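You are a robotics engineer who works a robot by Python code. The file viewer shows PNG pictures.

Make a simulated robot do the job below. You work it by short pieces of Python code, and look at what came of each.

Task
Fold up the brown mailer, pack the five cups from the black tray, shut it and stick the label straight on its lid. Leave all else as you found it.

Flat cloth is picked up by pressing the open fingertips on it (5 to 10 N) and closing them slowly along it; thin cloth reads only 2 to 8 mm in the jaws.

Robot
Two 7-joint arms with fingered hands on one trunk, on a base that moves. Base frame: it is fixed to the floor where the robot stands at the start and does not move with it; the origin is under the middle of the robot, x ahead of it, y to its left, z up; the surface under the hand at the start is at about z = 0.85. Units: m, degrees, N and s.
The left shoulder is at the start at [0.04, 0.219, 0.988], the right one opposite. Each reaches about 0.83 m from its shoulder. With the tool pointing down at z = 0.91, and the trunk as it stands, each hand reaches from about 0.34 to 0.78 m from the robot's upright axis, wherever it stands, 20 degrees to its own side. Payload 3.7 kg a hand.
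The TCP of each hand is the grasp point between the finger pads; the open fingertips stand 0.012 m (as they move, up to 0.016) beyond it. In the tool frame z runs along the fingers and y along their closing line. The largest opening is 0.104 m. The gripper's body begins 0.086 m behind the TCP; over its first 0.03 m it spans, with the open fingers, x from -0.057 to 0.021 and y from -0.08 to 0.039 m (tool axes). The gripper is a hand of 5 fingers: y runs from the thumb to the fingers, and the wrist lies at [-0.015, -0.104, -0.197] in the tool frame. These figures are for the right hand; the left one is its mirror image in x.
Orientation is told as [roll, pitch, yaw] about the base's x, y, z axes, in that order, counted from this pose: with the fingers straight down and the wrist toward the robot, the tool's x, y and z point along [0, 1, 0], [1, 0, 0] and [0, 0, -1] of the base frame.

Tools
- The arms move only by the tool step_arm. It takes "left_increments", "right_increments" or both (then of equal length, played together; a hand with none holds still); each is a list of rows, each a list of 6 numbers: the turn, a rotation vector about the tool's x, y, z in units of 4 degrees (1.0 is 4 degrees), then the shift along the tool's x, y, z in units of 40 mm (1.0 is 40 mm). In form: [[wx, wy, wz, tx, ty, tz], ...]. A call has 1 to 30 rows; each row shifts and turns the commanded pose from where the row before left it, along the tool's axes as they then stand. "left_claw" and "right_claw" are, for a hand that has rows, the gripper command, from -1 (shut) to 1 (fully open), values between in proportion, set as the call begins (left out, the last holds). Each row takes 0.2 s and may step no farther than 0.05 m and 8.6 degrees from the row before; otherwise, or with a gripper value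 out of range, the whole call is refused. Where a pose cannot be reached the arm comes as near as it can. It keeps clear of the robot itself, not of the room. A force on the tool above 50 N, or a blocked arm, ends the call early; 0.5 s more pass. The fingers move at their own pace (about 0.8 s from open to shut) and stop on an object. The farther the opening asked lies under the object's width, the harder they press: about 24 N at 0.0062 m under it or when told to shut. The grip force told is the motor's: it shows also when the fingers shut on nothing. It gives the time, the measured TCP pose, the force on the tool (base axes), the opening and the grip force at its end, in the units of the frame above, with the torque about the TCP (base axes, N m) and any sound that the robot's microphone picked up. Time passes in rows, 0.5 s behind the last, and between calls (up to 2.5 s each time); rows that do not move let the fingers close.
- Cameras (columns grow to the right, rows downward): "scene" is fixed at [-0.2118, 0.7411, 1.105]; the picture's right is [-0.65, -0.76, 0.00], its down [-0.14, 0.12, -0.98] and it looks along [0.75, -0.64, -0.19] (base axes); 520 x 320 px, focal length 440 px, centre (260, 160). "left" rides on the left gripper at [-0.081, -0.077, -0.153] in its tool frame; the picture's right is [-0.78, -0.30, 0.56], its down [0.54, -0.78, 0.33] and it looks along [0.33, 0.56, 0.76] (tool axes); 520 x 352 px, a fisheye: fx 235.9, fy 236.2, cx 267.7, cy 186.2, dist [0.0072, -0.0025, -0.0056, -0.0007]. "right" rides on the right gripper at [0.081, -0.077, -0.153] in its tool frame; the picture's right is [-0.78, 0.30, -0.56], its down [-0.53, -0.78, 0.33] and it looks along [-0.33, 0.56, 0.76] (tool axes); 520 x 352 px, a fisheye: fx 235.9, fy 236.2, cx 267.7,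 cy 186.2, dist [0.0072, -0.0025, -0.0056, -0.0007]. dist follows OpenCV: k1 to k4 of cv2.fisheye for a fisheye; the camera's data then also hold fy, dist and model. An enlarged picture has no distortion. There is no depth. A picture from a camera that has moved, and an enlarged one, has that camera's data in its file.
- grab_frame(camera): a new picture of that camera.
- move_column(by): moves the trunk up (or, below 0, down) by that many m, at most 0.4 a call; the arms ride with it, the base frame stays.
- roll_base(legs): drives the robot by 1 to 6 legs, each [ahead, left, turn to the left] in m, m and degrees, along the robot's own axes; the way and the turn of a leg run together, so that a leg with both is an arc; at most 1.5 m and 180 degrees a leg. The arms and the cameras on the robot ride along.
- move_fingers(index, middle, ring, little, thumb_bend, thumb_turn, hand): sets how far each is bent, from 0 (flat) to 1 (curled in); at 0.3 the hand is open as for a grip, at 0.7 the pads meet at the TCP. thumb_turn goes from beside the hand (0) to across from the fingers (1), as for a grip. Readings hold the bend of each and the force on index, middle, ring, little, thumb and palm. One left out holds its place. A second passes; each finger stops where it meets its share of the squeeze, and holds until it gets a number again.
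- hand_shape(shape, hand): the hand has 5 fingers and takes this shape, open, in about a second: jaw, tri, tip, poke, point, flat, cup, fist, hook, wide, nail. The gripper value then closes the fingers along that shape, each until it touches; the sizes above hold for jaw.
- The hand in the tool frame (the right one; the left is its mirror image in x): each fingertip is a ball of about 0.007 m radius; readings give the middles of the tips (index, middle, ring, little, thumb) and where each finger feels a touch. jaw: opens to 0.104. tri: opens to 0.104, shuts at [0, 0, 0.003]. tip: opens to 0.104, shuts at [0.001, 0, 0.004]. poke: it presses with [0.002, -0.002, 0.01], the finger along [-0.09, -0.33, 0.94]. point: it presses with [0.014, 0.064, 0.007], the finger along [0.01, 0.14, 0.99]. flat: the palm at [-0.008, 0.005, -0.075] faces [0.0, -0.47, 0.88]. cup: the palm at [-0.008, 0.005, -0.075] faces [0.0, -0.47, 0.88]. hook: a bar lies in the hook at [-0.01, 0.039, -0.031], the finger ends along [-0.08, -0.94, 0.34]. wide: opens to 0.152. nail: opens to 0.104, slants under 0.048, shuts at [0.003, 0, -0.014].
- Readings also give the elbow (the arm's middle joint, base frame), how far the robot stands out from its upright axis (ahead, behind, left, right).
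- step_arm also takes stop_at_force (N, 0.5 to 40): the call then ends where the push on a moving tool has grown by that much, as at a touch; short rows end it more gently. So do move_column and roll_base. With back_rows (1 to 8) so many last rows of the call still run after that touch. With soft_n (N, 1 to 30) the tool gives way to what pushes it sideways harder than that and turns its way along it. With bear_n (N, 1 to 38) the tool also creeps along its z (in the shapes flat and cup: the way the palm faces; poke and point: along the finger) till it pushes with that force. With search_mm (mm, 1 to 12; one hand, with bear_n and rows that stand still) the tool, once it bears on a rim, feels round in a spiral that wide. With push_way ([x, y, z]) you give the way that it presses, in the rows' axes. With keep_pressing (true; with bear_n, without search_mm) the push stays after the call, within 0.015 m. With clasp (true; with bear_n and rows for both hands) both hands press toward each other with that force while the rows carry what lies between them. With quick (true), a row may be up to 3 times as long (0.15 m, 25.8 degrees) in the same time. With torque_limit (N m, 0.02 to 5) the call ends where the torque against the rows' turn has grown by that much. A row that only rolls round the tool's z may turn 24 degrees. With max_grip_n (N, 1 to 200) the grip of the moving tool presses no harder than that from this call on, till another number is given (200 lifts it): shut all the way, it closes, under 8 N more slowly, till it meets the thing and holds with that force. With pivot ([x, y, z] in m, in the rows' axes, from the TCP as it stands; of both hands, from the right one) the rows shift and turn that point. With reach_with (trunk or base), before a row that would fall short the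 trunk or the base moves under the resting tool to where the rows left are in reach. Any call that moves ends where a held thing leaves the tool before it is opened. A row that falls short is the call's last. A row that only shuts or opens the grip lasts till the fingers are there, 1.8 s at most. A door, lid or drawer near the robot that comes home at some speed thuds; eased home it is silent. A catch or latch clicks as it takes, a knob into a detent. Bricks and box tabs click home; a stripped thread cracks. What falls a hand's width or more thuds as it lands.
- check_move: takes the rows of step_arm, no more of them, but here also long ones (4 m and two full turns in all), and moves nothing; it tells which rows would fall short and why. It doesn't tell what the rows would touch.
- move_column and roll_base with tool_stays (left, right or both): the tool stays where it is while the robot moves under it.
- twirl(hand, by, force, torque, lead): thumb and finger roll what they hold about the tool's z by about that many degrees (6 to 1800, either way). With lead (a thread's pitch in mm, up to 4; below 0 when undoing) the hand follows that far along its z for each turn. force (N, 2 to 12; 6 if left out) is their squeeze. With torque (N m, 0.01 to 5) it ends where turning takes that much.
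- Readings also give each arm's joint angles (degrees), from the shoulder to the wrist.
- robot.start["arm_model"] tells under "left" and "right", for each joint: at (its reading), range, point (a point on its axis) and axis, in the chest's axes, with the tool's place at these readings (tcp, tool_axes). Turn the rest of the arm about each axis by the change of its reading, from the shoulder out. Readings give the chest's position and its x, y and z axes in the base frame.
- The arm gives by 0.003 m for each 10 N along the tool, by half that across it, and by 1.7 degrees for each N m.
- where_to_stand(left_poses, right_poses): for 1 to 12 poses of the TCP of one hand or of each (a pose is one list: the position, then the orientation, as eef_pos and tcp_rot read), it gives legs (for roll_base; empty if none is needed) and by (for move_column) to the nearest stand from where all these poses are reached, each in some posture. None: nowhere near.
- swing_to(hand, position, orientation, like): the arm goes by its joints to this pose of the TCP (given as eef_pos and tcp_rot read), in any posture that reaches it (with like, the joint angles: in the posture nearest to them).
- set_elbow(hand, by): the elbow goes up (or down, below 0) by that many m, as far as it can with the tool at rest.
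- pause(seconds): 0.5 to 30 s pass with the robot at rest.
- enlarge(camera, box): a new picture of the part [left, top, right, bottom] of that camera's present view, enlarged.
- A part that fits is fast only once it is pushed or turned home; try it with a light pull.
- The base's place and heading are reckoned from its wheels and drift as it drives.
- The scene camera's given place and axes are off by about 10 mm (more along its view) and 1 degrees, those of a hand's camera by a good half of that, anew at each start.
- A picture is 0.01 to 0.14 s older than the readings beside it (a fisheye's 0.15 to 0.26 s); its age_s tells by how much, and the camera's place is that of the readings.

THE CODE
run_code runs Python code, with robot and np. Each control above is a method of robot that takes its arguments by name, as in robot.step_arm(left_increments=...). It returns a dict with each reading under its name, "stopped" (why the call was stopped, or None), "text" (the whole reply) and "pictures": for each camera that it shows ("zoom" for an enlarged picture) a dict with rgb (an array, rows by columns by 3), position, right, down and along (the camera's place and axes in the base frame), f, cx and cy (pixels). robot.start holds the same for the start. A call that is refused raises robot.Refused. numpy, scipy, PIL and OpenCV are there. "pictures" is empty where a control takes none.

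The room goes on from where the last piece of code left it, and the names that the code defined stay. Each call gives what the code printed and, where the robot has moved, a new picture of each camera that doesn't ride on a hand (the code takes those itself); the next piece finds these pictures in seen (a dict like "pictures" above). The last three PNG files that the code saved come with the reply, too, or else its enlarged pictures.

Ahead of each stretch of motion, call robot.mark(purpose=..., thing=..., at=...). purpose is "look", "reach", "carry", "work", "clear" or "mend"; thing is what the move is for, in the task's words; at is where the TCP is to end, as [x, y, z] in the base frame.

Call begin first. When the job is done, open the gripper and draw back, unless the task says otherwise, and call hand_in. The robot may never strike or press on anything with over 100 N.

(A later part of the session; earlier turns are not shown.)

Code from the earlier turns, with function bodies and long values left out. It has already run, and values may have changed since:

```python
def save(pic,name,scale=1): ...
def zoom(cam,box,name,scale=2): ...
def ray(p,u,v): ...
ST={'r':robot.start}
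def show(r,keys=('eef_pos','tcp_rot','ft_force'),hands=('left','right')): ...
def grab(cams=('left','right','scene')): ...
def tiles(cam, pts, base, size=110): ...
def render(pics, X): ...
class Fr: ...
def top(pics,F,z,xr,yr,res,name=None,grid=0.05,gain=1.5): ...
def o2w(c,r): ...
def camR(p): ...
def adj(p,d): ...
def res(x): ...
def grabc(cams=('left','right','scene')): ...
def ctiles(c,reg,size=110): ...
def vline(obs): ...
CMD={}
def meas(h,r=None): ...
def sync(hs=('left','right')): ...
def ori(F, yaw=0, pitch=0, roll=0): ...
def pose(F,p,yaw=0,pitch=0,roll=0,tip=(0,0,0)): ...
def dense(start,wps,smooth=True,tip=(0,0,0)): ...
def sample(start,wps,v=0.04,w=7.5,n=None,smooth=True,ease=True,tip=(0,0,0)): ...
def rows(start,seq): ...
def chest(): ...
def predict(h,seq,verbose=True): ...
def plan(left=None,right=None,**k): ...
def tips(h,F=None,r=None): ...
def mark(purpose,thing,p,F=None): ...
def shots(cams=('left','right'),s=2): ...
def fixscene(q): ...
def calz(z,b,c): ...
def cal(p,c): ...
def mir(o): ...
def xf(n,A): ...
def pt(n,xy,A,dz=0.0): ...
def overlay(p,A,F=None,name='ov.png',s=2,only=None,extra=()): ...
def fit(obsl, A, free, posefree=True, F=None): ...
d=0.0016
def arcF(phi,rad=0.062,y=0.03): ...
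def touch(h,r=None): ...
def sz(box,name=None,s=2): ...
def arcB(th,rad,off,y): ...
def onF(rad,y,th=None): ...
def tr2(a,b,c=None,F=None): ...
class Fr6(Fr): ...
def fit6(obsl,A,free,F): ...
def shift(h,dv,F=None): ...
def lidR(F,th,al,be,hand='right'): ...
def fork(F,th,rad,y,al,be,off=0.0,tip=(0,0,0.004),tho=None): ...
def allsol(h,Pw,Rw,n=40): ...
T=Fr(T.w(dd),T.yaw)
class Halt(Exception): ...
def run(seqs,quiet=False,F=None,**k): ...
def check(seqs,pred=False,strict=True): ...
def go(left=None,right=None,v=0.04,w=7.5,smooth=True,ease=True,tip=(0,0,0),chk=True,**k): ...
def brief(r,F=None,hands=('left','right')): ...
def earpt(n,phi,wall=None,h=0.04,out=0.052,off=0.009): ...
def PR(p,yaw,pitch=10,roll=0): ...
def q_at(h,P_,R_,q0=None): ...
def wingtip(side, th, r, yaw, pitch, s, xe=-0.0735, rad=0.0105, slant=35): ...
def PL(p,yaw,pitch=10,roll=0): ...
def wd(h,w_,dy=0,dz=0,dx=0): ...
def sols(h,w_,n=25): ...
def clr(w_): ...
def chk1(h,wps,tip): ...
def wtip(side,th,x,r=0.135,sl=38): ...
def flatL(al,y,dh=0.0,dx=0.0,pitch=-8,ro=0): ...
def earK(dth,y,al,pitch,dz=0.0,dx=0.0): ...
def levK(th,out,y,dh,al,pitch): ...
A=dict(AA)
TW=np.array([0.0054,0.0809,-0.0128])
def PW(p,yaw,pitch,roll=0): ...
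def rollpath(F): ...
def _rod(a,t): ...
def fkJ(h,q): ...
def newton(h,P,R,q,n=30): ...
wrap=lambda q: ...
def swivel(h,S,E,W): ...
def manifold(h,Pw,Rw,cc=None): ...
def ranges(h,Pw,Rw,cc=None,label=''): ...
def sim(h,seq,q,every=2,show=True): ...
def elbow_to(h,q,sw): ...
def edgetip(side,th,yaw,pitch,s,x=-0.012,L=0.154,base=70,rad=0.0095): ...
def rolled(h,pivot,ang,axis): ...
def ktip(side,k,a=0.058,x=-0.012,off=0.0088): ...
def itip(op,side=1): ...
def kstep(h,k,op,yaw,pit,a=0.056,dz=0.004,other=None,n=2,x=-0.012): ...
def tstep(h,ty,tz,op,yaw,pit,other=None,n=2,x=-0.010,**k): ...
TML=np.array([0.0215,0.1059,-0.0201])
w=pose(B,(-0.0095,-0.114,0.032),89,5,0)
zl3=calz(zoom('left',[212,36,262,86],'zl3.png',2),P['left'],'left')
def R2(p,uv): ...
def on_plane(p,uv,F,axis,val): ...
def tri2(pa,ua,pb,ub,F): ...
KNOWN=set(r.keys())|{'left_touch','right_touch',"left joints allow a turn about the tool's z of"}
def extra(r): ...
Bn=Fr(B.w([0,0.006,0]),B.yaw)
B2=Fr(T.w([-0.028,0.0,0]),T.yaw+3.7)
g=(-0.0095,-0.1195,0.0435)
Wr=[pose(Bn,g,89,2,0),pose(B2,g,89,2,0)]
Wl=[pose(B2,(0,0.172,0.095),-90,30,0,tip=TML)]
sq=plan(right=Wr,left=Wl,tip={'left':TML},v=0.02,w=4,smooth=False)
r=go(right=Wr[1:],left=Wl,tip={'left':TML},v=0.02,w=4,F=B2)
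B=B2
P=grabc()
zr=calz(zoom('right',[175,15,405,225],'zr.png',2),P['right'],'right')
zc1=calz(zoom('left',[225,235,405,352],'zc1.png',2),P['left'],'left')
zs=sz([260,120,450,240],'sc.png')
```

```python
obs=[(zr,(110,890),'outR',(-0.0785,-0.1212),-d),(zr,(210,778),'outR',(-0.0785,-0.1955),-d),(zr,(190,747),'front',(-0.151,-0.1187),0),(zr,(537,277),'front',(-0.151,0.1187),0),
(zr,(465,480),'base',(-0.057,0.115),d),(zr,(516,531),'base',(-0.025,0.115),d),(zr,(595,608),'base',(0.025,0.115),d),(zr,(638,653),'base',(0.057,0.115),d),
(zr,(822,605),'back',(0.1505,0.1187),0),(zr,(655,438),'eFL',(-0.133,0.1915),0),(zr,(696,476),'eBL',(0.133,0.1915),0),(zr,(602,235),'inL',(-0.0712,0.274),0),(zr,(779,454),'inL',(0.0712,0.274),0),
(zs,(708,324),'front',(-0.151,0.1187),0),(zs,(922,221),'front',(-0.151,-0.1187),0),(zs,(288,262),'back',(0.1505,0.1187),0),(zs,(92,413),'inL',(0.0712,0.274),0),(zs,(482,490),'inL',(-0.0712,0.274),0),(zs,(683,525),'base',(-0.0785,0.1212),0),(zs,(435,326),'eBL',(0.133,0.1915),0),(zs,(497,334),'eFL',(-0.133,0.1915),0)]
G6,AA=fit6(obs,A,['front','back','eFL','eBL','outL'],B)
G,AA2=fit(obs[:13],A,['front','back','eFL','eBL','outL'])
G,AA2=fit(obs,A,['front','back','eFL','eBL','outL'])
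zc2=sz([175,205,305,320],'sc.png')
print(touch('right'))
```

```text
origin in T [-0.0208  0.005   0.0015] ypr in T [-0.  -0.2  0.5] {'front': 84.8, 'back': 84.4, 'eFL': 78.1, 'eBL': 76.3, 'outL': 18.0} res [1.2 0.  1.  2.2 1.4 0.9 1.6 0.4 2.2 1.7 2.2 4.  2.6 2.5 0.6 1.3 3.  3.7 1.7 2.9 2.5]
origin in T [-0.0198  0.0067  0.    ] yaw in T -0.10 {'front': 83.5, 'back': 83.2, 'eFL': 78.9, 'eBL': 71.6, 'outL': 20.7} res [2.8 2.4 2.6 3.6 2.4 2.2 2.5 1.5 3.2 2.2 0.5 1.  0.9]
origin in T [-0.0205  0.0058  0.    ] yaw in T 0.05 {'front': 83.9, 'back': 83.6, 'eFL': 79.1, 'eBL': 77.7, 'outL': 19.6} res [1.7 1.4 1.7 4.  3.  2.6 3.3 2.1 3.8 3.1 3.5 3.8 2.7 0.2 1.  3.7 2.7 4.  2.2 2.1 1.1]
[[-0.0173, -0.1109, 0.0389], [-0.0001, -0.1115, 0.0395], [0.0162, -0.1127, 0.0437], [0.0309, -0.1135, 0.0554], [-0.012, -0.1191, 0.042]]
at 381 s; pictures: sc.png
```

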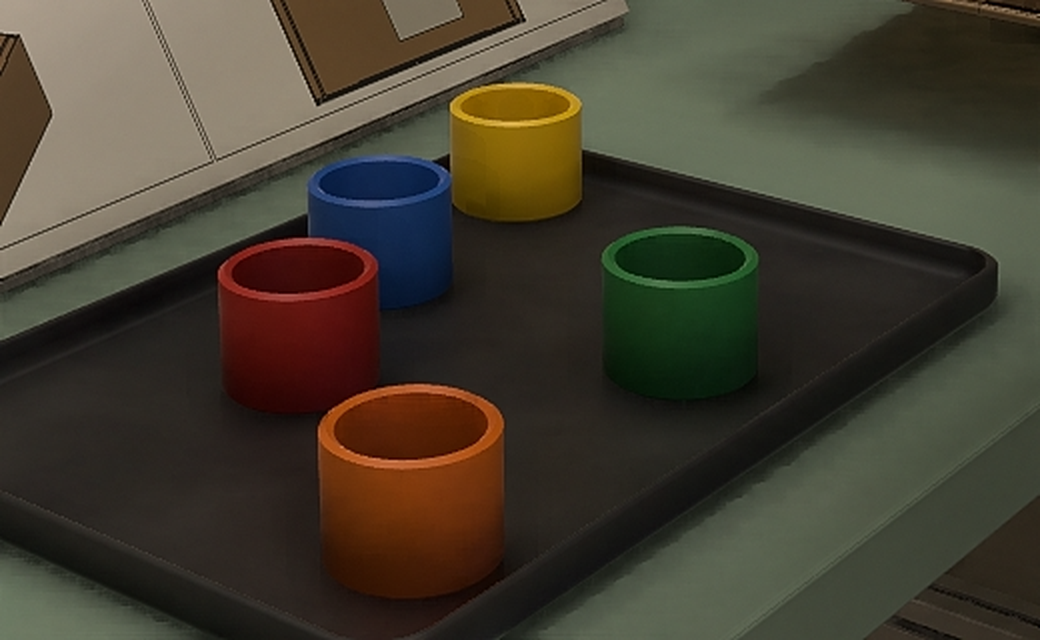

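```python
B=Fr(T.w([-0.0205,0.0055,0]),T.yaw); A.update(front=84.5,back=84.3,eFL=78,eBL=77,outL=18.5)
cupL=dict(yellow=(175,477),blue=(317,678),green=(606,579),red=(490,837),orange=(852,951))
cupS=dict(yellow=(516,104),blue=(380,181),green=(680,257),red=(298,270),orange=(411,426))
CUP={}
for k in cupL:
    p,e=tri2(zc1,cupL[k],zc2,cupS[k],T); CUP[k]=p; print(k,p,e)
print('dia',np.linalg.norm(on_plane(zc2,(601,257),T,2,CUP['green'][2])-on_plane(zc2,(759,257),T,2,CUP['green'][2])),np.linalg.norm(on_plane(zc2,(318,426),T,2,CUP['orange'][2])-on_plane(zc2,(504,426),T,2,CUP['orange'][2])))
TWL=TW*np.array([-1,1,1])
def PWL(p,yaw,pitch,roll=0): return pose(B,p,yaw,pitch,roll,tip=TWL)
up=np.array([0,0,0.002])
out=[PWL((-0.012,0.26,0.105),-78,25),PWL((-0.014,0.292,0.08),-70,21),PWL((-0.014,0.292,0.04),-68,20)]
LWL=[(18.5,-68,20,0.015),(27,-68,18,0.013),(35,-68,15,0.014),(50,-68,9,0.015),(65,-68,2,0.017),(80,-70,-5,0.019),(90,-70,-9,0.02)]
lift=[PWL(edgetip(1,th,yaw,pit,s)+up,yaw,pit) for th,yaw,pit,s in LWL]
rest=[PWL(ktip(1,45,0.056),-75,-11),pose(B,ktip(1,82,0.056),-82,-19,0,tip=itip(0.069,-1)),pose(B,(-0.01,0.115,0.04),-89,2,0)]
s1=sample(CMD['left'],out,tip=TWL); s2=sample(s1[-1],lift,tip=TWL); s3=sample(s2[-1],rest)
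q=np.array(ST['r']['left_joint angles']); q=sim('left',s1,q,3); q=sim('left',s2,q,3); q=sim('left',s3,q,2)
print(robot.check_move(left_increments=rows(CMD['left'],s1+s2+s3)[:30])['text'])
```

```text
yellow [0.0441 0.3781 0.0335] 0.0063
blue [0.0325 0.4471 0.0333] 0.0068
green [-0.0617  0.4424  0.0328] 0.0062
red [0.0066 0.5026 0.033 ] 0.0065
orange [-0.0711  0.5478  0.0328] 0.007
dia 0.03774210516866115 0.0377837727057597
0 [ 73.   9. -74.  95.  75. -96.  -7.] elb [-0.122  0.561  0.29 ] wr [-0.043  0.285  0.354] sw -69  
3 [ 66.  28. -70. 108.  72. -88.  -2.] elb [-0.168  0.662  0.263] wr [-0.049  0.401  0.325] sw -68  
5 [ 60.  30. -72. 108.  66. -82.  -0.] elb [-0.185  0.67   0.239] wr [-0.057  0.408  0.277] sw -68  
0 [ 60.  27. -72. 106.  65. -82.   1.] elb [-0.178  0.656  0.237] wr [-0.056  0.392  0.277] sw -67  
3 [ 59.  23. -67. 112.  62. -72.   7.] elb [-0.171  0.633  0.228] wr [-0.081  0.367  0.313] sw -61  
5 [ 55.  18. -67. 109.  56. -63.   5.] elb [-0.175  0.608  0.204] wr [-0.086  0.342  0.289] sw -57  
0 [ 54.  15. -68. 105.  57. -60.   2.] elb [-0.172  0.594  0.201] wr [-0.079  0.327  0.278] sw -56  
2 [ 54.   6. -70.  89.  65. -50. -15.] elb [-0.166  0.54   0.193] wr [-0.046  0.278  0.244] sw -53  
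4 [ 58.   0. -73.  80.  70. -56. -21.] elb [-0.151  0.51   0.213] wr [-0.028  0.246  0.247] sw -57  
6 [ 61.  -5. -76.  72.  71. -62. -24.] elb [-0.144  0.483  0.227] wr [-0.017  0.218  0.241] sw -60  
every row is in reach
left fingertips at the last pose, as now bent (base frame): [[0.312, -0.017, 0.9], [0.335, -0.035, 0.907], [0.355, -0.022, 0.911], [0.371, 0.003, 0.925], [0.191, 0.066, 0.97]]
at 381 s; pictures: scene
```

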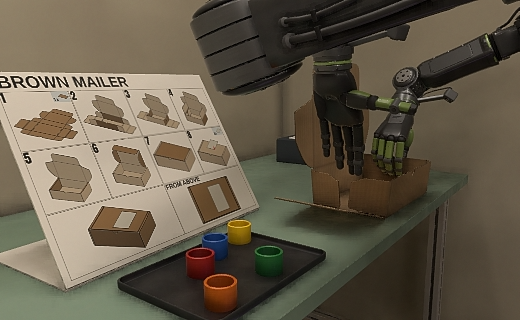

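```python
mark('reach','left side wall of the brown mailer',B.l(out[-1][0]))
r=go(left=out[:2],tip=TWL,F=B,left_claw=1.0,quiet=True)
print(r['left_shape'],r['left_opening'])
if r['left_shape']!='wide':
    r=robot.hand_shape(shape='wide',hand='left'); ST['r']=r; print(r['left_shape'],r['left_opening'])
r=go(left=out[2:],tip=TWL,F=B,left_claw=1.0)
print(tips('left'))
mark('work','left side wall of the brown mailer',B.l(lift[4][0]))
r=go(left=lift[:5],tip=TWL,F=B,v=0.016)
print(touch('left')); print(tips('left'))
P=grabc(['right','left']); overlay(P['left'],dict(A,outL=65,eFL=88,eBL=88),name='ov.png'); save(P['right'],'right.png',2)
```

```text
jaw 0.0963
wide 0.1495
t 385.0 stopped: None
  left tcp [-0.0415  0.3689  0.0568] ypr [-68.   20.   -0.3] F [-1.6  0.4  0. ] ff [0.1, 0.1, 0.0, 0.1, 0.1, 0.1] open 0.1521 err [-2.4  0.4  1.2] elbow [-0.184  0.674  0.241]
  right tcp [-0.0095 -0.1254  0.0427] ypr [92.8  1.8  0. ] F [-0.7  0.  -0.8] ff [12.5, 5.0, 1.3, 0.3, 18.8, 0.0] open 0.0112 err [-0.2 -0.  -0.8] elbow [-0.285 -0.225  0.362]
[[-0.0161  0.2905  0.0418]
 [ 0.0001  0.2966  0.0409]
 [ 0.0166  0.3016  0.0433]
 [ 0.0313  0.3081  0.0642]
 [-0.068   0.4361  0.0997]]
t 387.4 stopped: None
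  left tcp [-0.0392  0.2686  0.1152] ypr [-68.    2.   -0.3] F [ 0.6 -0.8 -0.4] ff [0.1, 0.0, 0.2, 0.0, 0.0, 0.0] open 0.1521 err [-1.8  0.7  0.9] elbow [-0.173  0.638  0.232]
  right tcp [-0.0096 -0.1253  0.0427] ypr [92.8  1.8  0. ] F [-0.5 -0.6  0. ] ff [12.3, 4.9, 1.3, 0.3, 19.1, 0.0] open 0.0112 err [-0.3  0.1 -0.8] elbow [-0.285 -0.225  0.362]
None
[[-0.0135  0.1896  0.1263]
 [ 0.0028  0.1955  0.1256]
 [ 0.0189  0.2012  0.1284]
 [ 0.0319  0.2137  0.1497]
 [-0.0693  0.3447  0.1337]]
at 387 s; pictures: scene, ov.png, right.png
```

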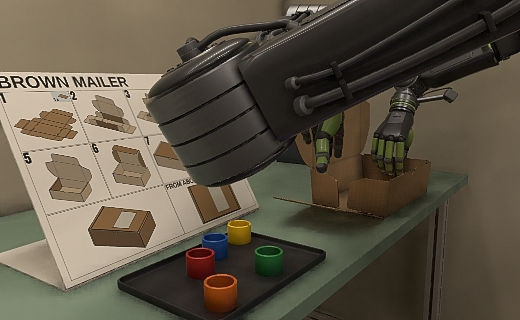

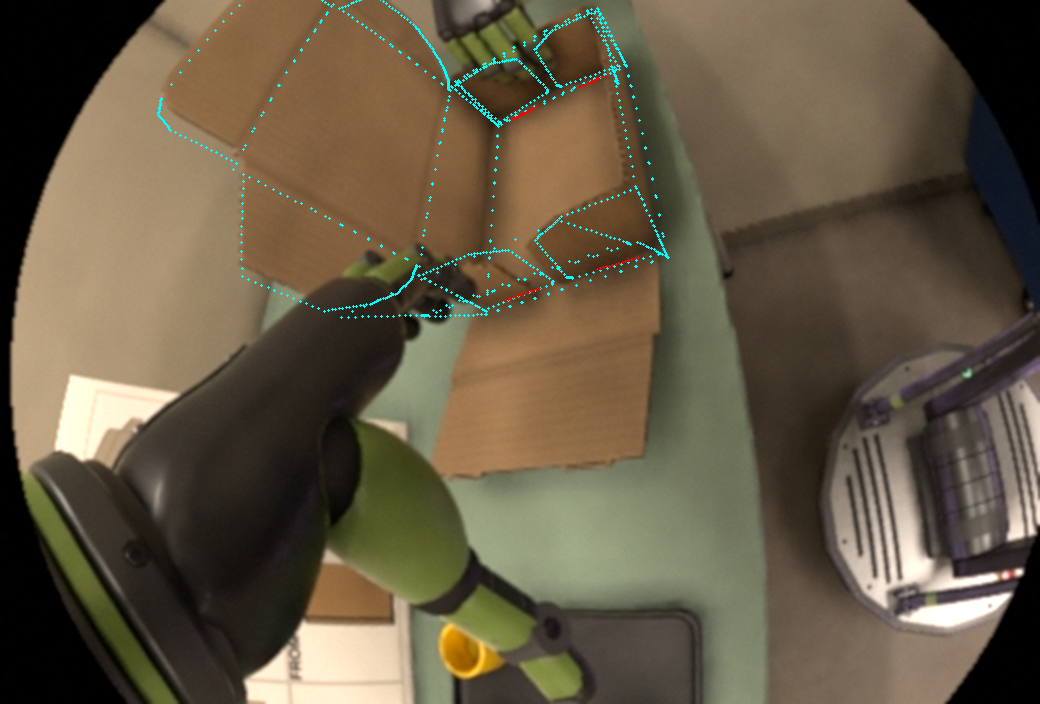

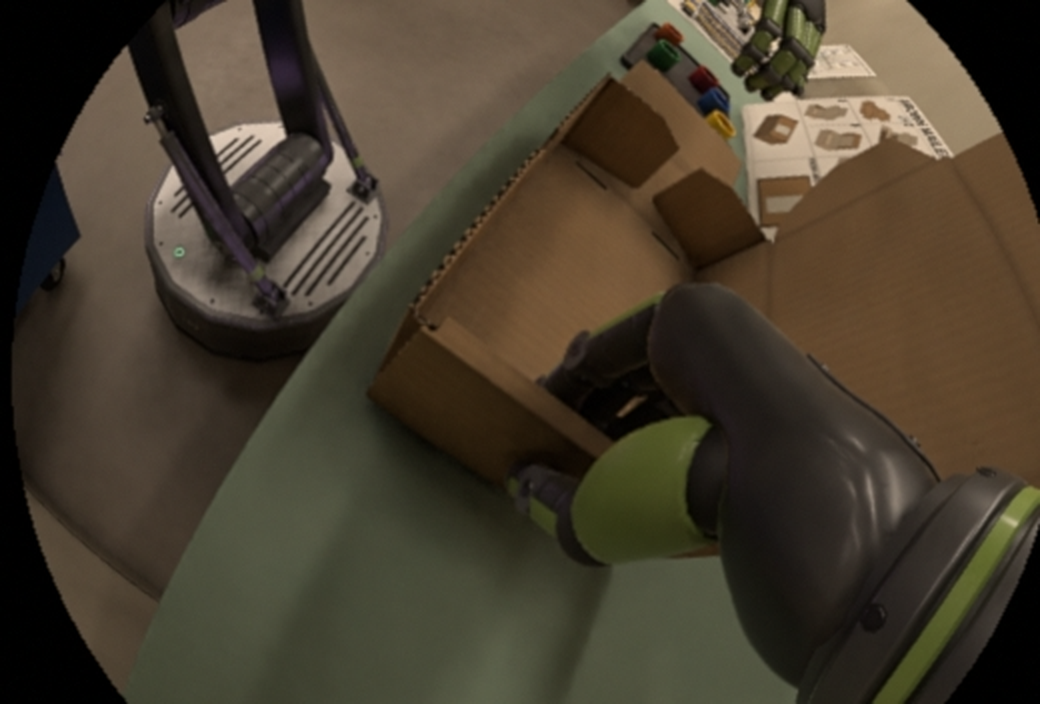

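```python
zs=sz([260,120,450,240],'sc.png')
L=P['left']
print(tri2(zs,(92,413),L,(436,476),B),tri2(zs,(482,490),L,(644,457),B))
print(on_plane(L,(644,457),B,0,-0.0712),on_plane(zs,(482,490),B,0,-0.0712), tri2(zr,(602,235),L,(644,457),B),tri2(zr,(602,235),zs,(482,490),B))
print([np.round(B.l(p+R@TWL),4).tolist() for p,R in lift[:3]])
```

```text
(array([0.0738, 0.2605, 0.0498]), 0.0022) (array([-0.068 ,  0.2616,  0.0492]), 0.0079)
[-0.0712  0.2668  0.0694] [-0.0712  0.2594  0.048 ] (array([-0.069 ,  0.2645,  0.0577]), 0.0035) (array([-0.0731,  0.2692,  0.0532]), 0.0069)
[[-0.012, 0.2767, 0.0375], [-0.012, 0.2675, 0.0602], [-0.012, 0.2557, 0.0772]]
at 387 s; pictures: sc.png
```

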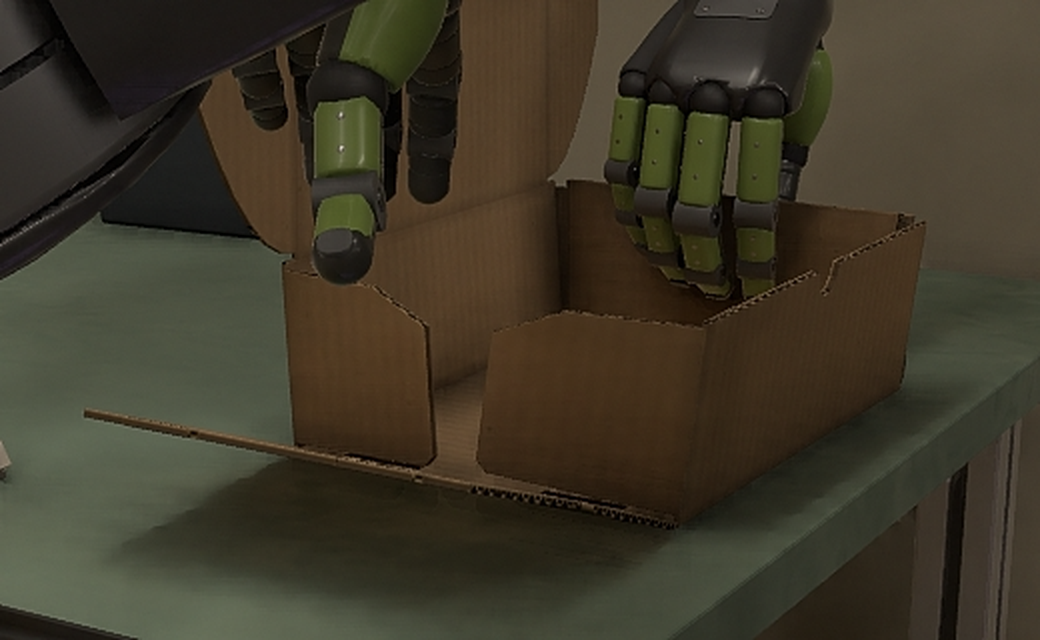

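```python
sh=np.array([0.002,-0.004,0.0])
out=[PWL((-0.012,0.25,0.11),-68,10),PWL((-0.012,0.283,0.07),-68,15),PWL((-0.012,0.282,0.03),-68,15)]
mark('mend','left side wall of the brown mailer',B.l(out[-1][0]))
r=go(left=out,tip=TWL,F=B,quiet=True)
LWL=[(27,-68,14,0.024),(35,-68,12,0.022),(50,-68,7,0.02),(65,-68,1,0.02),(80,-70,-5,0.02),(90,-70,-9,0.02)]
lift=[PWL((-0.012,0.270,0.029),-68,15),PWL((-0.012,0.2665,0.036),-68,15)]+[PWL(edgetip(1,th,yaw,pit,s)+sh,yaw,pit) for th,yaw,pit,s in LWL]
mark('work','left side wall of the brown mailer',B.l(lift[5][0]))
r=go(left=lift[:6],tip=TWL,F=B,v=0.014)
print(touch('left')); print(tips('left'))
P=grabc(['right','left']); overlay(P['left'],dict(A,outL=65,eFL=88,eBL=88),name='ov.png'); save(P['right'],'right.png',2)
```

```text
t 391.5 stopped: None
  left tcp [-0.0365  0.264   0.1082] ypr [-67.9   1.1  -0.1] F [0.1 0.3 0.5] ff [0.0, 0.5, 0.0, 0.0, 0.0, 0.1] open 0.152 err [-1.2  1.5  0.2] elbow [-0.174  0.635  0.223]
  right tcp [-0.0096 -0.1254  0.0426] ypr [92.8  1.9  0.1] F [-0.2 -0.9 -0.2] ff [11.6, 4.6, 1.5, 0.2, 18.4, 0.0] open 0.011 err [-0.3  0.  -0.9] elbow [-0.282 -0.226  0.361]
[None, [0.0065, 0.1804, 0.1382], None, None, None]
[[-0.0108  0.1853  0.1206]
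 [ 0.0055  0.1912  0.12  ]
 [ 0.0215  0.197   0.1228]
 [ 0.0343  0.2098  0.144 ]
 [-0.0669  0.3404  0.1254]]
at 391 s; pictures: scene, ov.png, right.png
```

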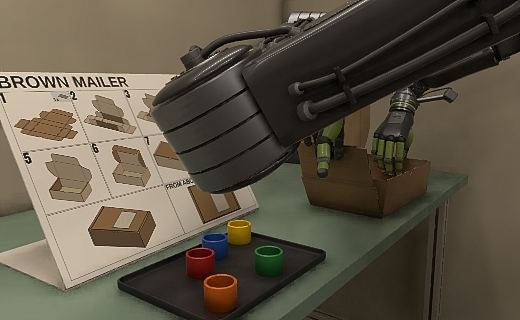

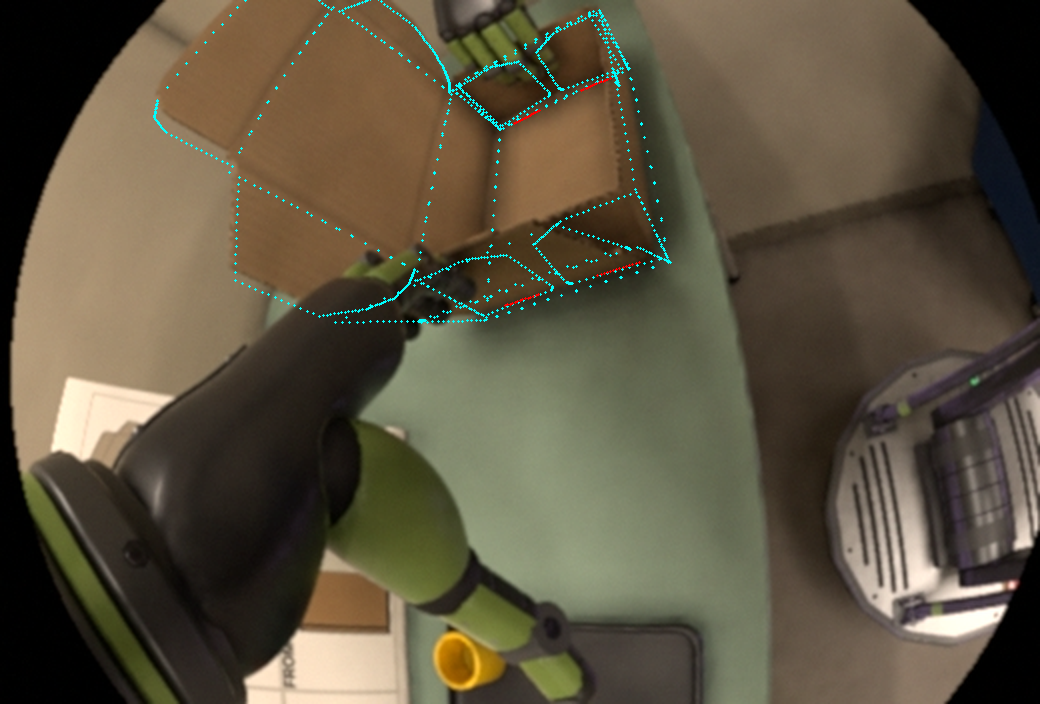

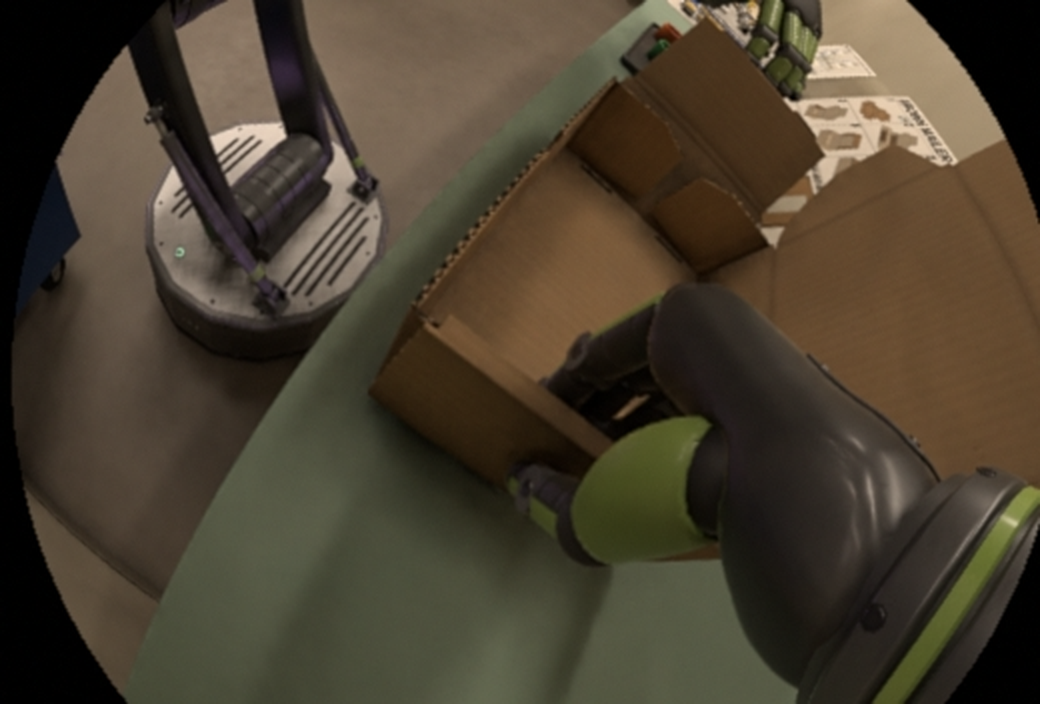

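```python
BR=B
B=Fr(BR.w([0.003,-0.004,0]),BR.yaw)
W=[PWL(edgetip(1,th,yaw,pit,s),yaw,pit) for th,yaw,pit,s in LWL[4:]]+[PWL(ktip(1,20,0.057),-72,-10),PWL(ktip(1,45,0.056)+[0,0,0.001],-75,-11)]
mark('work','left inner wall of the brown mailer',(-0.015,0.1,0.08))
r=go(left=W,tip=TWL,F=B,v=0.016)
print(touch('left'))
r=kstep('left',58,0.122,-77,-13,dz=0.002)
r=kstep('left',70,0.094,-80,-15,dz=0.002)
r=kstep('left',82,0.069,-82,-19,dz=0.001)
print(touch('left')); print(tips('left'))
P=grabc(['right','left']); zl=calz(zoom('left',[170,70,390,270],'zl.png',2),P['left'],'left'); overlay(zl,dict(A,outL=90,brL=82),name='ov.png',only=['base','front','back','outL','brL','inL','lid']); save(P['right'],'right.png',2)
```

```text
t 393.5 stopped: None
  left tcp [-0.029   0.1649  0.0967] ypr [-74.8 -11.4  -0.2] F [0.2 2.2 0.4] ff [2.2, 0.0, 0.0, 0.0, 0.1, 0.0] open 0.1521 err [-2.3  1.3  2. ] elbow [-0.168  0.578  0.196]
  right tcp [-0.0132 -0.1219  0.0426] ypr [92.8  2.   0.1] F [-0.1 -2.7  0.1] ff [10.5, 4.1, 1.3, 0.1, 18.3, 0.1] open 0.0097 err [-1.  -0.6 -0.9] elbow [-0.282 -0.226  0.361]
[[-0.015, 0.0806, 0.1242], None, None, None, None]
k 58 open 0.1263 ff [2.0, 0.0, 0.0, 0.1, 0.0, 0.0] F [ 1.1 -0.1  1. ] index [-0.012   0.0805  0.1152] want [-0.012   0.0784  0.113 ] thumb [-0.0368  0.2086  0.0846] other [10.8, 4.4, 1.3, 0.0, 18.1, 0.0] []
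k 70 open 0.0922 ff [2.0, 0.0, 0.0, 0.0, 0.0, 0.1] F [0.5 0.9 1.7] index [-0.0142  0.0794  0.1027] want [-0.012   0.0716  0.1033] thumb [-0.0235  0.1616  0.0798] other [10.5, 4.3, 1.3, 0.2, 18.3, 0.1] []
k 82 open 0.0675 ff [0.0, 2.0, 0.0, 0.0, 0.0, 0.1] F [-0.2  1.   2. ] index [-0.0127  0.0677  0.0957] want [-0.012   0.067   0.0924] thumb [-0.017   0.1495  0.0693] other [10.9, 4.6, 1.5, 0.1, 18.2, 0.0] []
[None, [0.0, 0.0685, 0.0875], None, None, None]
[[-0.0127  0.0677  0.0957]
 [ 0.0038  0.0719  0.0959]
 [ 0.0216  0.0746  0.1   ]
 [ 0.0358  0.0775  0.1131]
 [-0.017   0.1495  0.0693]]
at 396 s; pictures: scene, zl.png, ov.png, right.png
```

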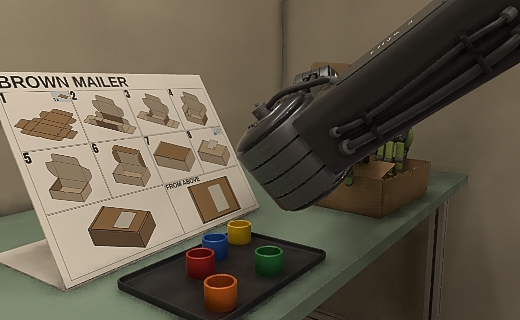

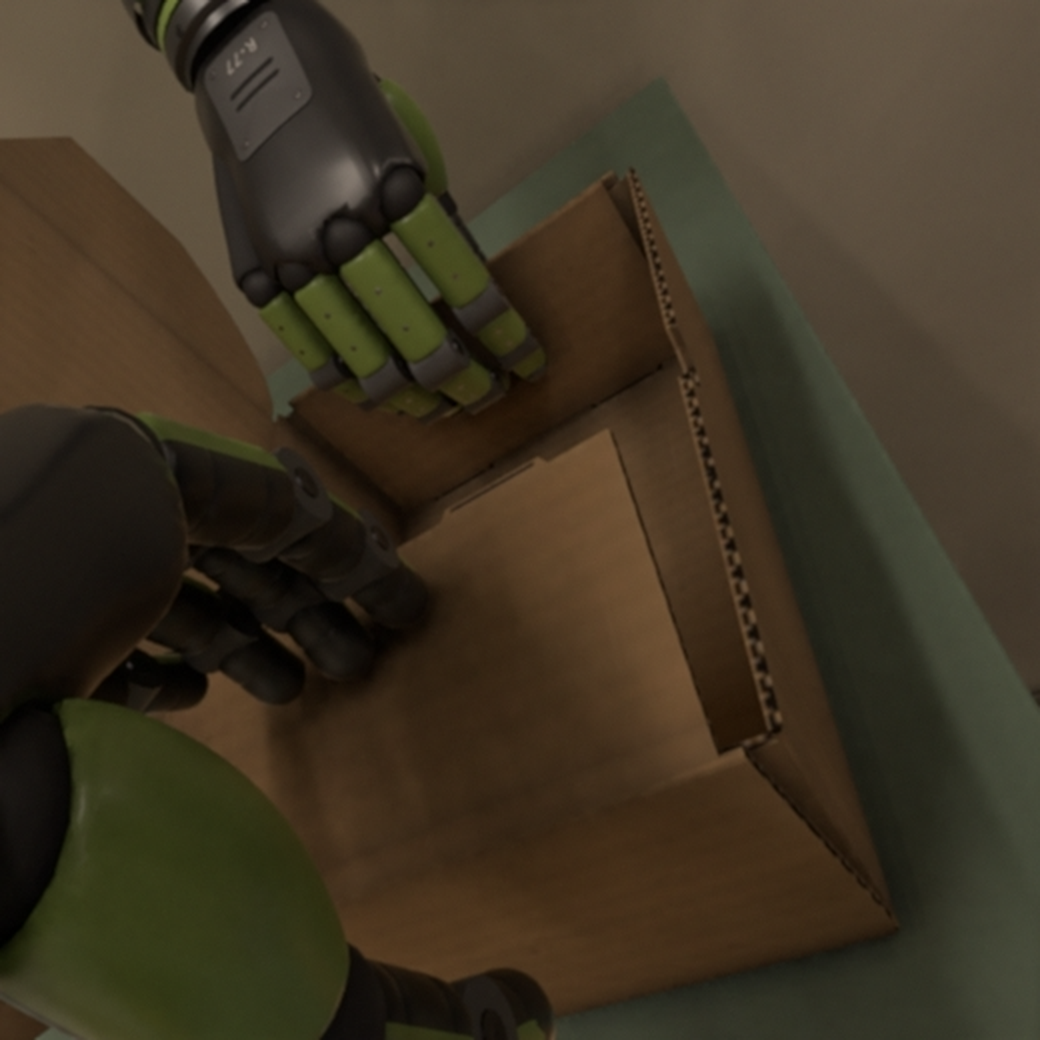

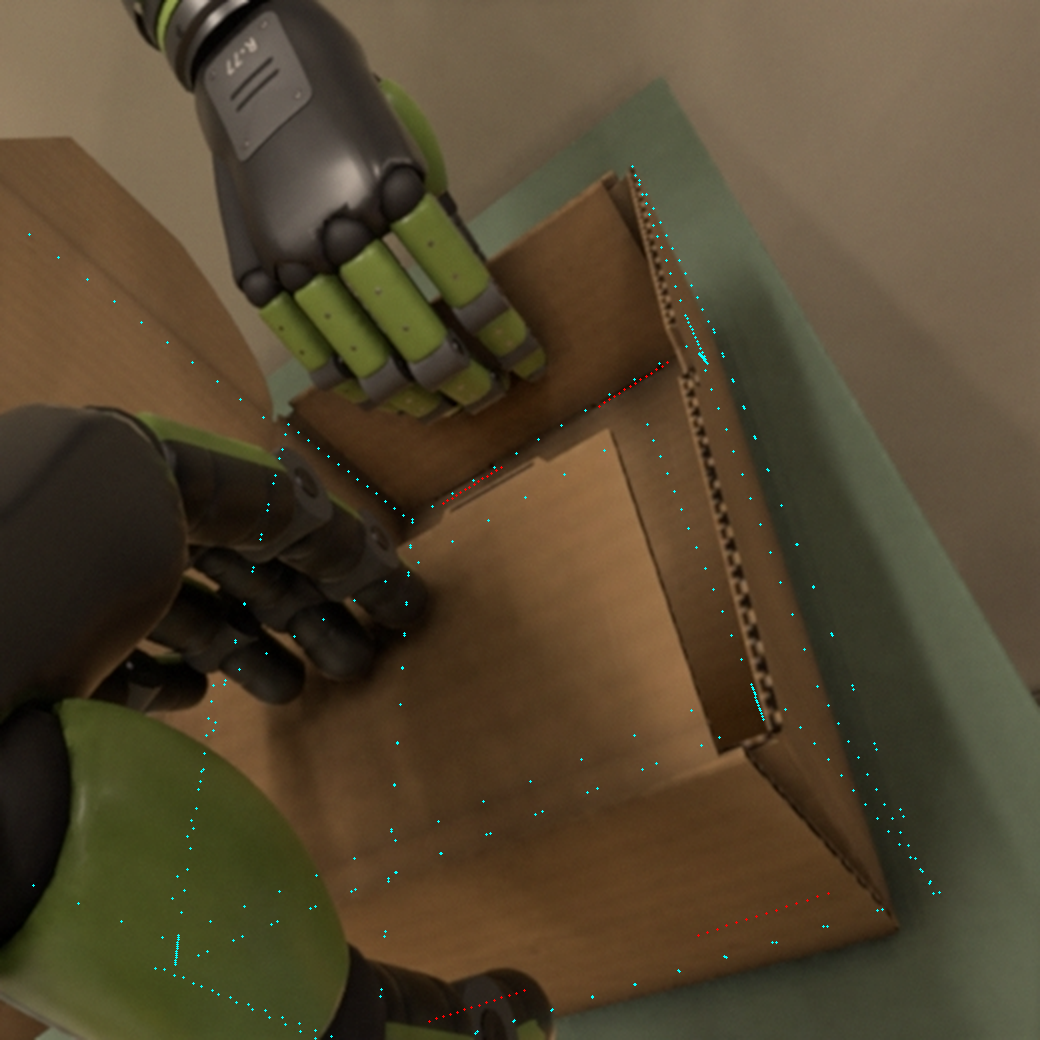

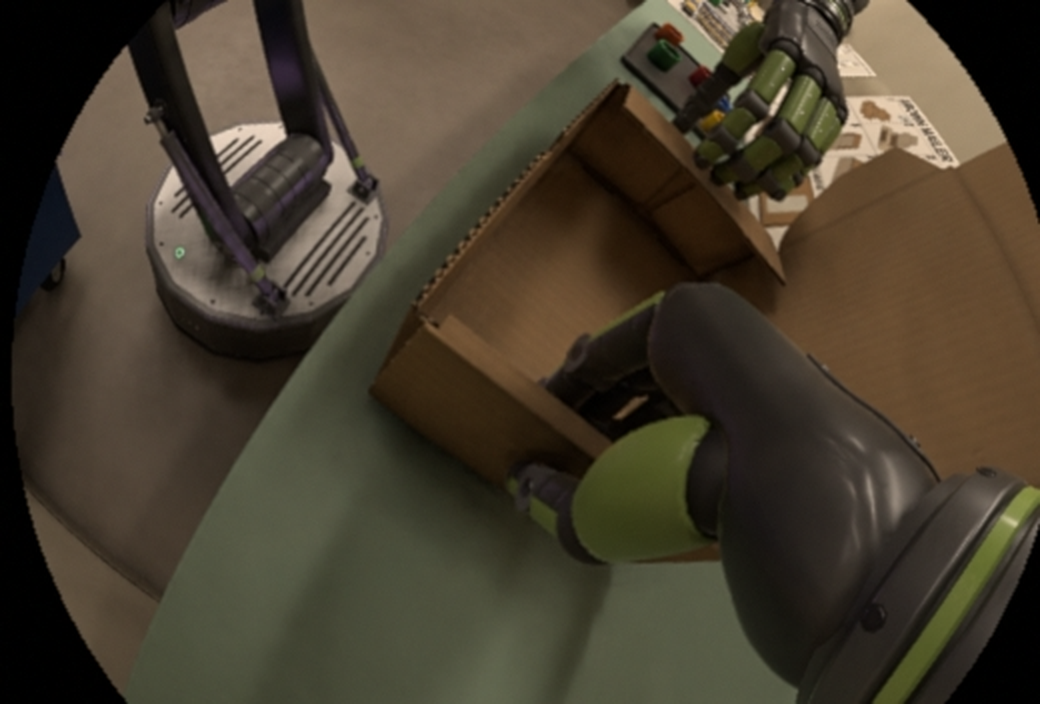

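```python
A.update(outL=90,brL=82,eFL=90,eBL=90)
obs=[(zl,(899,930),'outL',(-0.0785,0.1212),-d),(zl,(747,752),'outL',(-0.0785,0.1955),-d),(zl,(610,430),'inL',(-0.0712,0.274),-d),(zl,(776,728),'front',(-0.151,0.1187),0),(zl,(632,169),'front',(-0.151,-0.1187),0),
(zl,(688,372),'front',(-0.151,0.01),0),(zl,(661,367),'base',(-0.057,-0.113),d),(zl,(593,407),'base',(-0.025,-0.113),d),(zl,(492,466),'base',(0.025,-0.113),d),(zl,(281,416),'back',(0.1505,-0.1187),0),(zl,(612,173),'outR',(-0.0785,-0.1955),0)]
G6,AA=fit6(obs,A,['front','back','outL','brL'],B)
Bz=Fr(B.w([0,0,0.002]),B.yaw)
G,AA2=fit(obs,A,['front','back','outL','brL'],F=Bz)
print(G6.l(B.w(tips('left'))), G.l(B.w(tips('left'))))
```

```text
origin in T [-0.0114  0.001   0.0009] ypr in T [-2.  -0.9 -0.8] {'front': 83.9, 'back': 84.3, 'outL': 91.1, 'brL': 77.2} res [0.5 0.5 0.2 0.6 0.6 0.6 0.4 0.6 0.3 0.3 0.4]
origin in T [-0.0125  0.0032  0.002 ] yaw in T -1.90 {'front': 83.5, 'back': 84.9, 'outL': 90.0, 'brL': 79.8} res [0.7 1.7 0.5 1.3 1.  1.9 1.3 1.4 2.2 1.9 0.3]
[[-0.0196  0.0662  0.0961]
 [-0.0033  0.0709  0.0961]
 [ 0.0144  0.0741  0.0999]
 [ 0.0288  0.0774  0.1128]
 [-0.0272  0.1481  0.071 ]] [[-0.0199  0.0654  0.0937]
 [-0.0036  0.0702  0.0939]
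 [ 0.0141  0.0734  0.098 ]
 [ 0.0282  0.0768  0.1111]
 [-0.0269  0.147   0.0673]]
at 396 s; pictures: none, as the robot has not moved
```

```python
B=G; A.update(AA2)
r=tstep('left',0.1295,0.0585,0.061,-85,-11,n=3,x=-0.013); print(touch('left'))
r=tstep('left',0.129,0.050,0.050,-87,0,n=3,x=-0.012); print(touch('left'))
r=tstep('left',0.129,0.039,0.034,-89,4,n=2,x=-0.011); print(touch('left'))
brief(r,B)
P=grabc(['right','left']); save(P['right'],'right.png',2)
```

```text
open 0.0609 ff [0.1, 2.0, 0.0, 0.0, 0.0, 0.1] F [-0.4 -0.2  2.7] index [-0.0147  0.0567  0.0713] mid [0.003  0.0591 0.0718] thumb [-0.0142  0.1333  0.0575] other [11.8, 4.2, 1.2, 0.1, 18.5, 0.0] []
[None, [0.0067, 0.0587, 0.0629], None, None, None]
open 0.041 ff [1.2, 1.7, 0.2, 0.1, 4.3, 0.1] F [0.8 1.7 5.4] index [-0.0158  0.0748  0.051 ] mid [0.0013 0.0716 0.0508] thumb [-0.0126  0.1254  0.0526] other [12.2, 4.1, 1.3, 0.1, 19.5, 0.1] []
[[-0.0157, 0.0777, 0.0464], [0.005, 0.0736, 0.0426], None, None, [-0.0132, 0.1193, 0.053]]
open 0.0311 ff [3.3, 0.0, 0.0, 0.0, 8.5, 0.0] F [0.8 4.2 4.8] index [-0.0158  0.0915  0.0374] mid [0.0024 0.0898 0.039 ] thumb [-0.0117  0.1255  0.0422] other [11.8, 3.9, 1.3, 0.0, 20.1, 0.0] []
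[[-0.0149, 0.0971, 0.0361], None, None, None, [-0.0111, 0.1197, 0.0415]]
t 399.3 stopped: None
  left tcp [-0.0101  0.1096  0.0417] ypr [-89.1   4.3  -0.2] F [0.8 4.2 4.8] ff [3.3, 0.0, 0.0, 0.0, 8.5, 0.0] open 0.0311 err [0.5 4.2 1.3] elbow [-0.127  0.47   0.267]
  right tcp [-0.0139 -0.1242  0.0408] ypr [94.6  2.   0.1] F [-0.3 -4.  -0.1] ff [11.8, 3.9, 1.3, 0.0, 20.1, 0.0] open 0.01 err [-0.7 -0.7 -0.7] elbow [-0.281 -0.223  0.366]
at 399 s; pictures: scene, right.png
```

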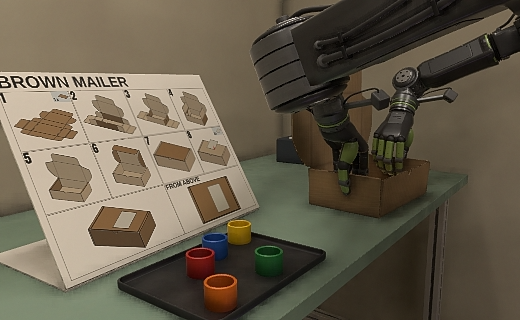

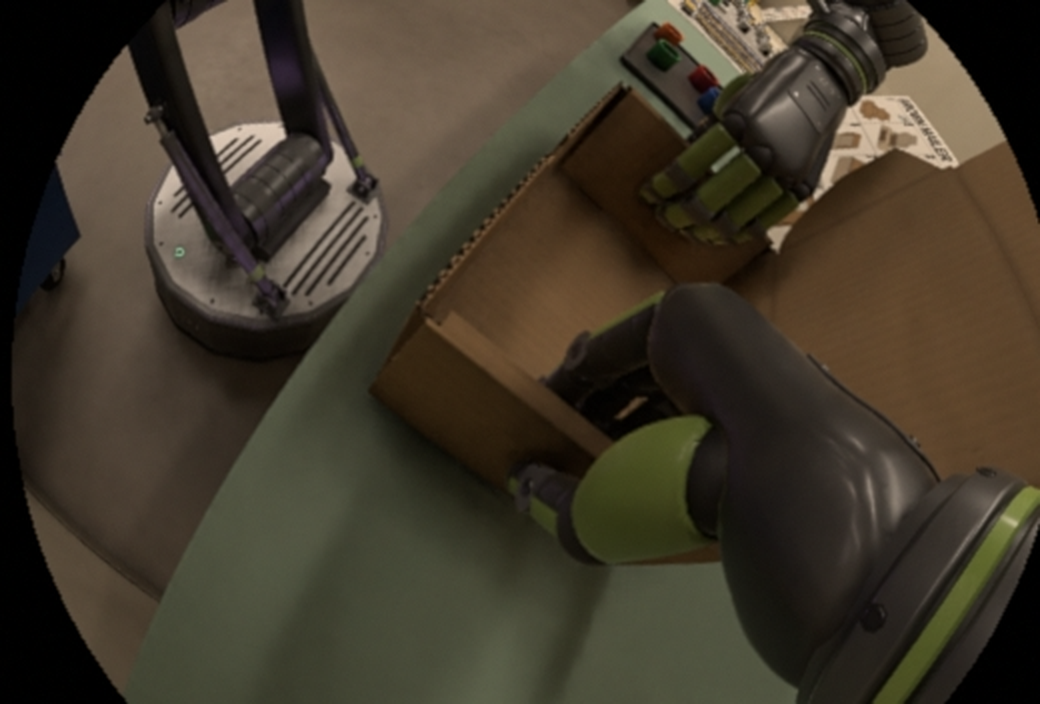

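```python
r=tstep('left',0.1295,0.040,0.020,-90,2,n=2,x=-0.011); print(touch('left'))
w=pose(B,(-0.011,0.1145,0.0425),-90,0,0)
r=run(plan(left=[w],n=4,ease=False),F=B,left_claw=-1.0)
print(touch('left'))
r=robot.pause(seconds=1.5); extra(r); brief(r,B)
P=grabc(['right']); zr=calz(zoom('right',[265,60,375,170],'zr.png',2),P['right'],'right')
```

```text
**  stopped in row 2 (left hand) the held thing left the tool; the commanded pose is now the measured one
t 401.1 stopped: stopped in row 2 (left hand): the held thing left the tool; the commanded pose is now the measured one
  left tcp [-0.0114  0.1076  0.0407] ypr [-89.2   4.   -0.2] F [ 0.6  0.9 -0.4] ff [1.9, 0.6, 0.1, 0.1, 3.6, 0.1] open 0.0275 err [0. 0. 0.] elbow [-0.127  0.47   0.267]
  right tcp [-0.0139 -0.1238  0.0409] ypr [94.6  1.9  0. ] F [-0.9 -0.3  0. ] ff [12.3, 4.4, 1.7, 0.1, 18.7, 0.1] open 0.0101 err [-0.7 -0.2 -0.6] elbow [-0.281 -0.223  0.366]
  !! stopped in row 2 (left hand): the held thing left the tool; the commanded pose is now the measured one
Traceback (most recent call last):
  File "code194", line 1, in <module>
    r=tstep('left',0.1295,0.040,0.020,-90,2,n=2,x=-0.011); print(touch('left'))
  File "code174", line 7, in tstep
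    r=run(plan(**kw,n=n,ease=False),quiet=True,F=B,**{h+'_claw':op/0.076-1},**k)
  File "code59", line 13, in run
    brief(r,F); raise Halt('stopped or short')
                ^^^^^^^^^^^^^^^^^^^^^^^^^^^^^^
Halt: stopped or short
at 401 s; pictures: scene
```

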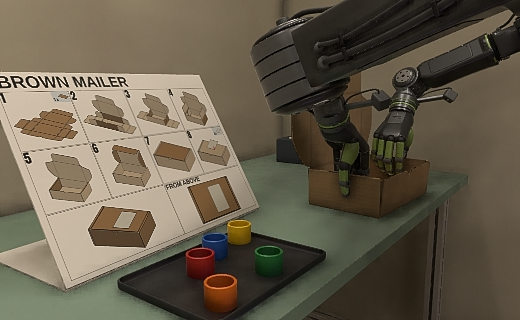

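```python
sync()
w=pose(B,(-0.011,0.114,0.0415),-90,0.5,0)
for i in range(3):
    try:
        r=run(plan(left=[w],n=4,ease=False),F=B,left_claw=-1.0); break
    except Halt: sync()
print(touch('left'))
r=robot.pause(seconds=1.5); extra(r); brief(r,B)
P=grabc(['right']); zr=calz(zoom('right',[265,60,375,170],'zr.png',2),P['right'],'right')
```

```text
t 403.1 stopped: None
  left tcp [-0.0122  0.1123  0.0414] ypr [-89.9   0.5   0.1] F [ 0.5  4.2 -0.1] ff [8.8, 2.9, 0.4, 0.1, 16.7, 0.0] open 0.0158 err [-1.2 -1.7 -0.1] elbow [-0.13   0.486  0.26 ]
  right tcp [-0.0139 -0.1243  0.041 ] ypr [94.6  2.  -0. ] F [ 0.5 -4.2 -0.1] ff [11.5, 3.7, 1.2, 0.1, 20.4, 0.0] open 0.0101 err [ 0.  -0.5  0.1] elbow [-0.281 -0.223  0.366]
[[-0.0167, 0.1039, 0.0377], [-0.0021, 0.1038, 0.0371], [0.0164, 0.1031, 0.0418], None, [-0.0123, 0.1194, 0.0407]]
  **  left_mean force [-1.19, 4.69, -0.14]
  **  right_mean force [1.2, -4.99, -0.11]
t 404.6 stopped: None
  left tcp [-0.011   0.1145  0.0392] ypr [-90.    0.5   0. ] F [-0.3  5.   0.3] ff [9.0, 2.6, 1.0, 1.5, 19.0, 0.0] open 0.0114 err [ 0.   0.5 -2.3] elbow [-0.13   0.486  0.26 ]
  right tcp [-0.0127 -0.1254  0.0403] ypr [94.6  2.  -0. ] F [-0.2 -5.8 -0.7] ff [9.9, 3.9, 1.4, 0.1, 20.4, 0.1] open 0.0102 err [ 1.1 -1.6 -0.6] elbow [-0.281 -0.223  0.366]
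at 405 s; pictures: scene, zr.png
```

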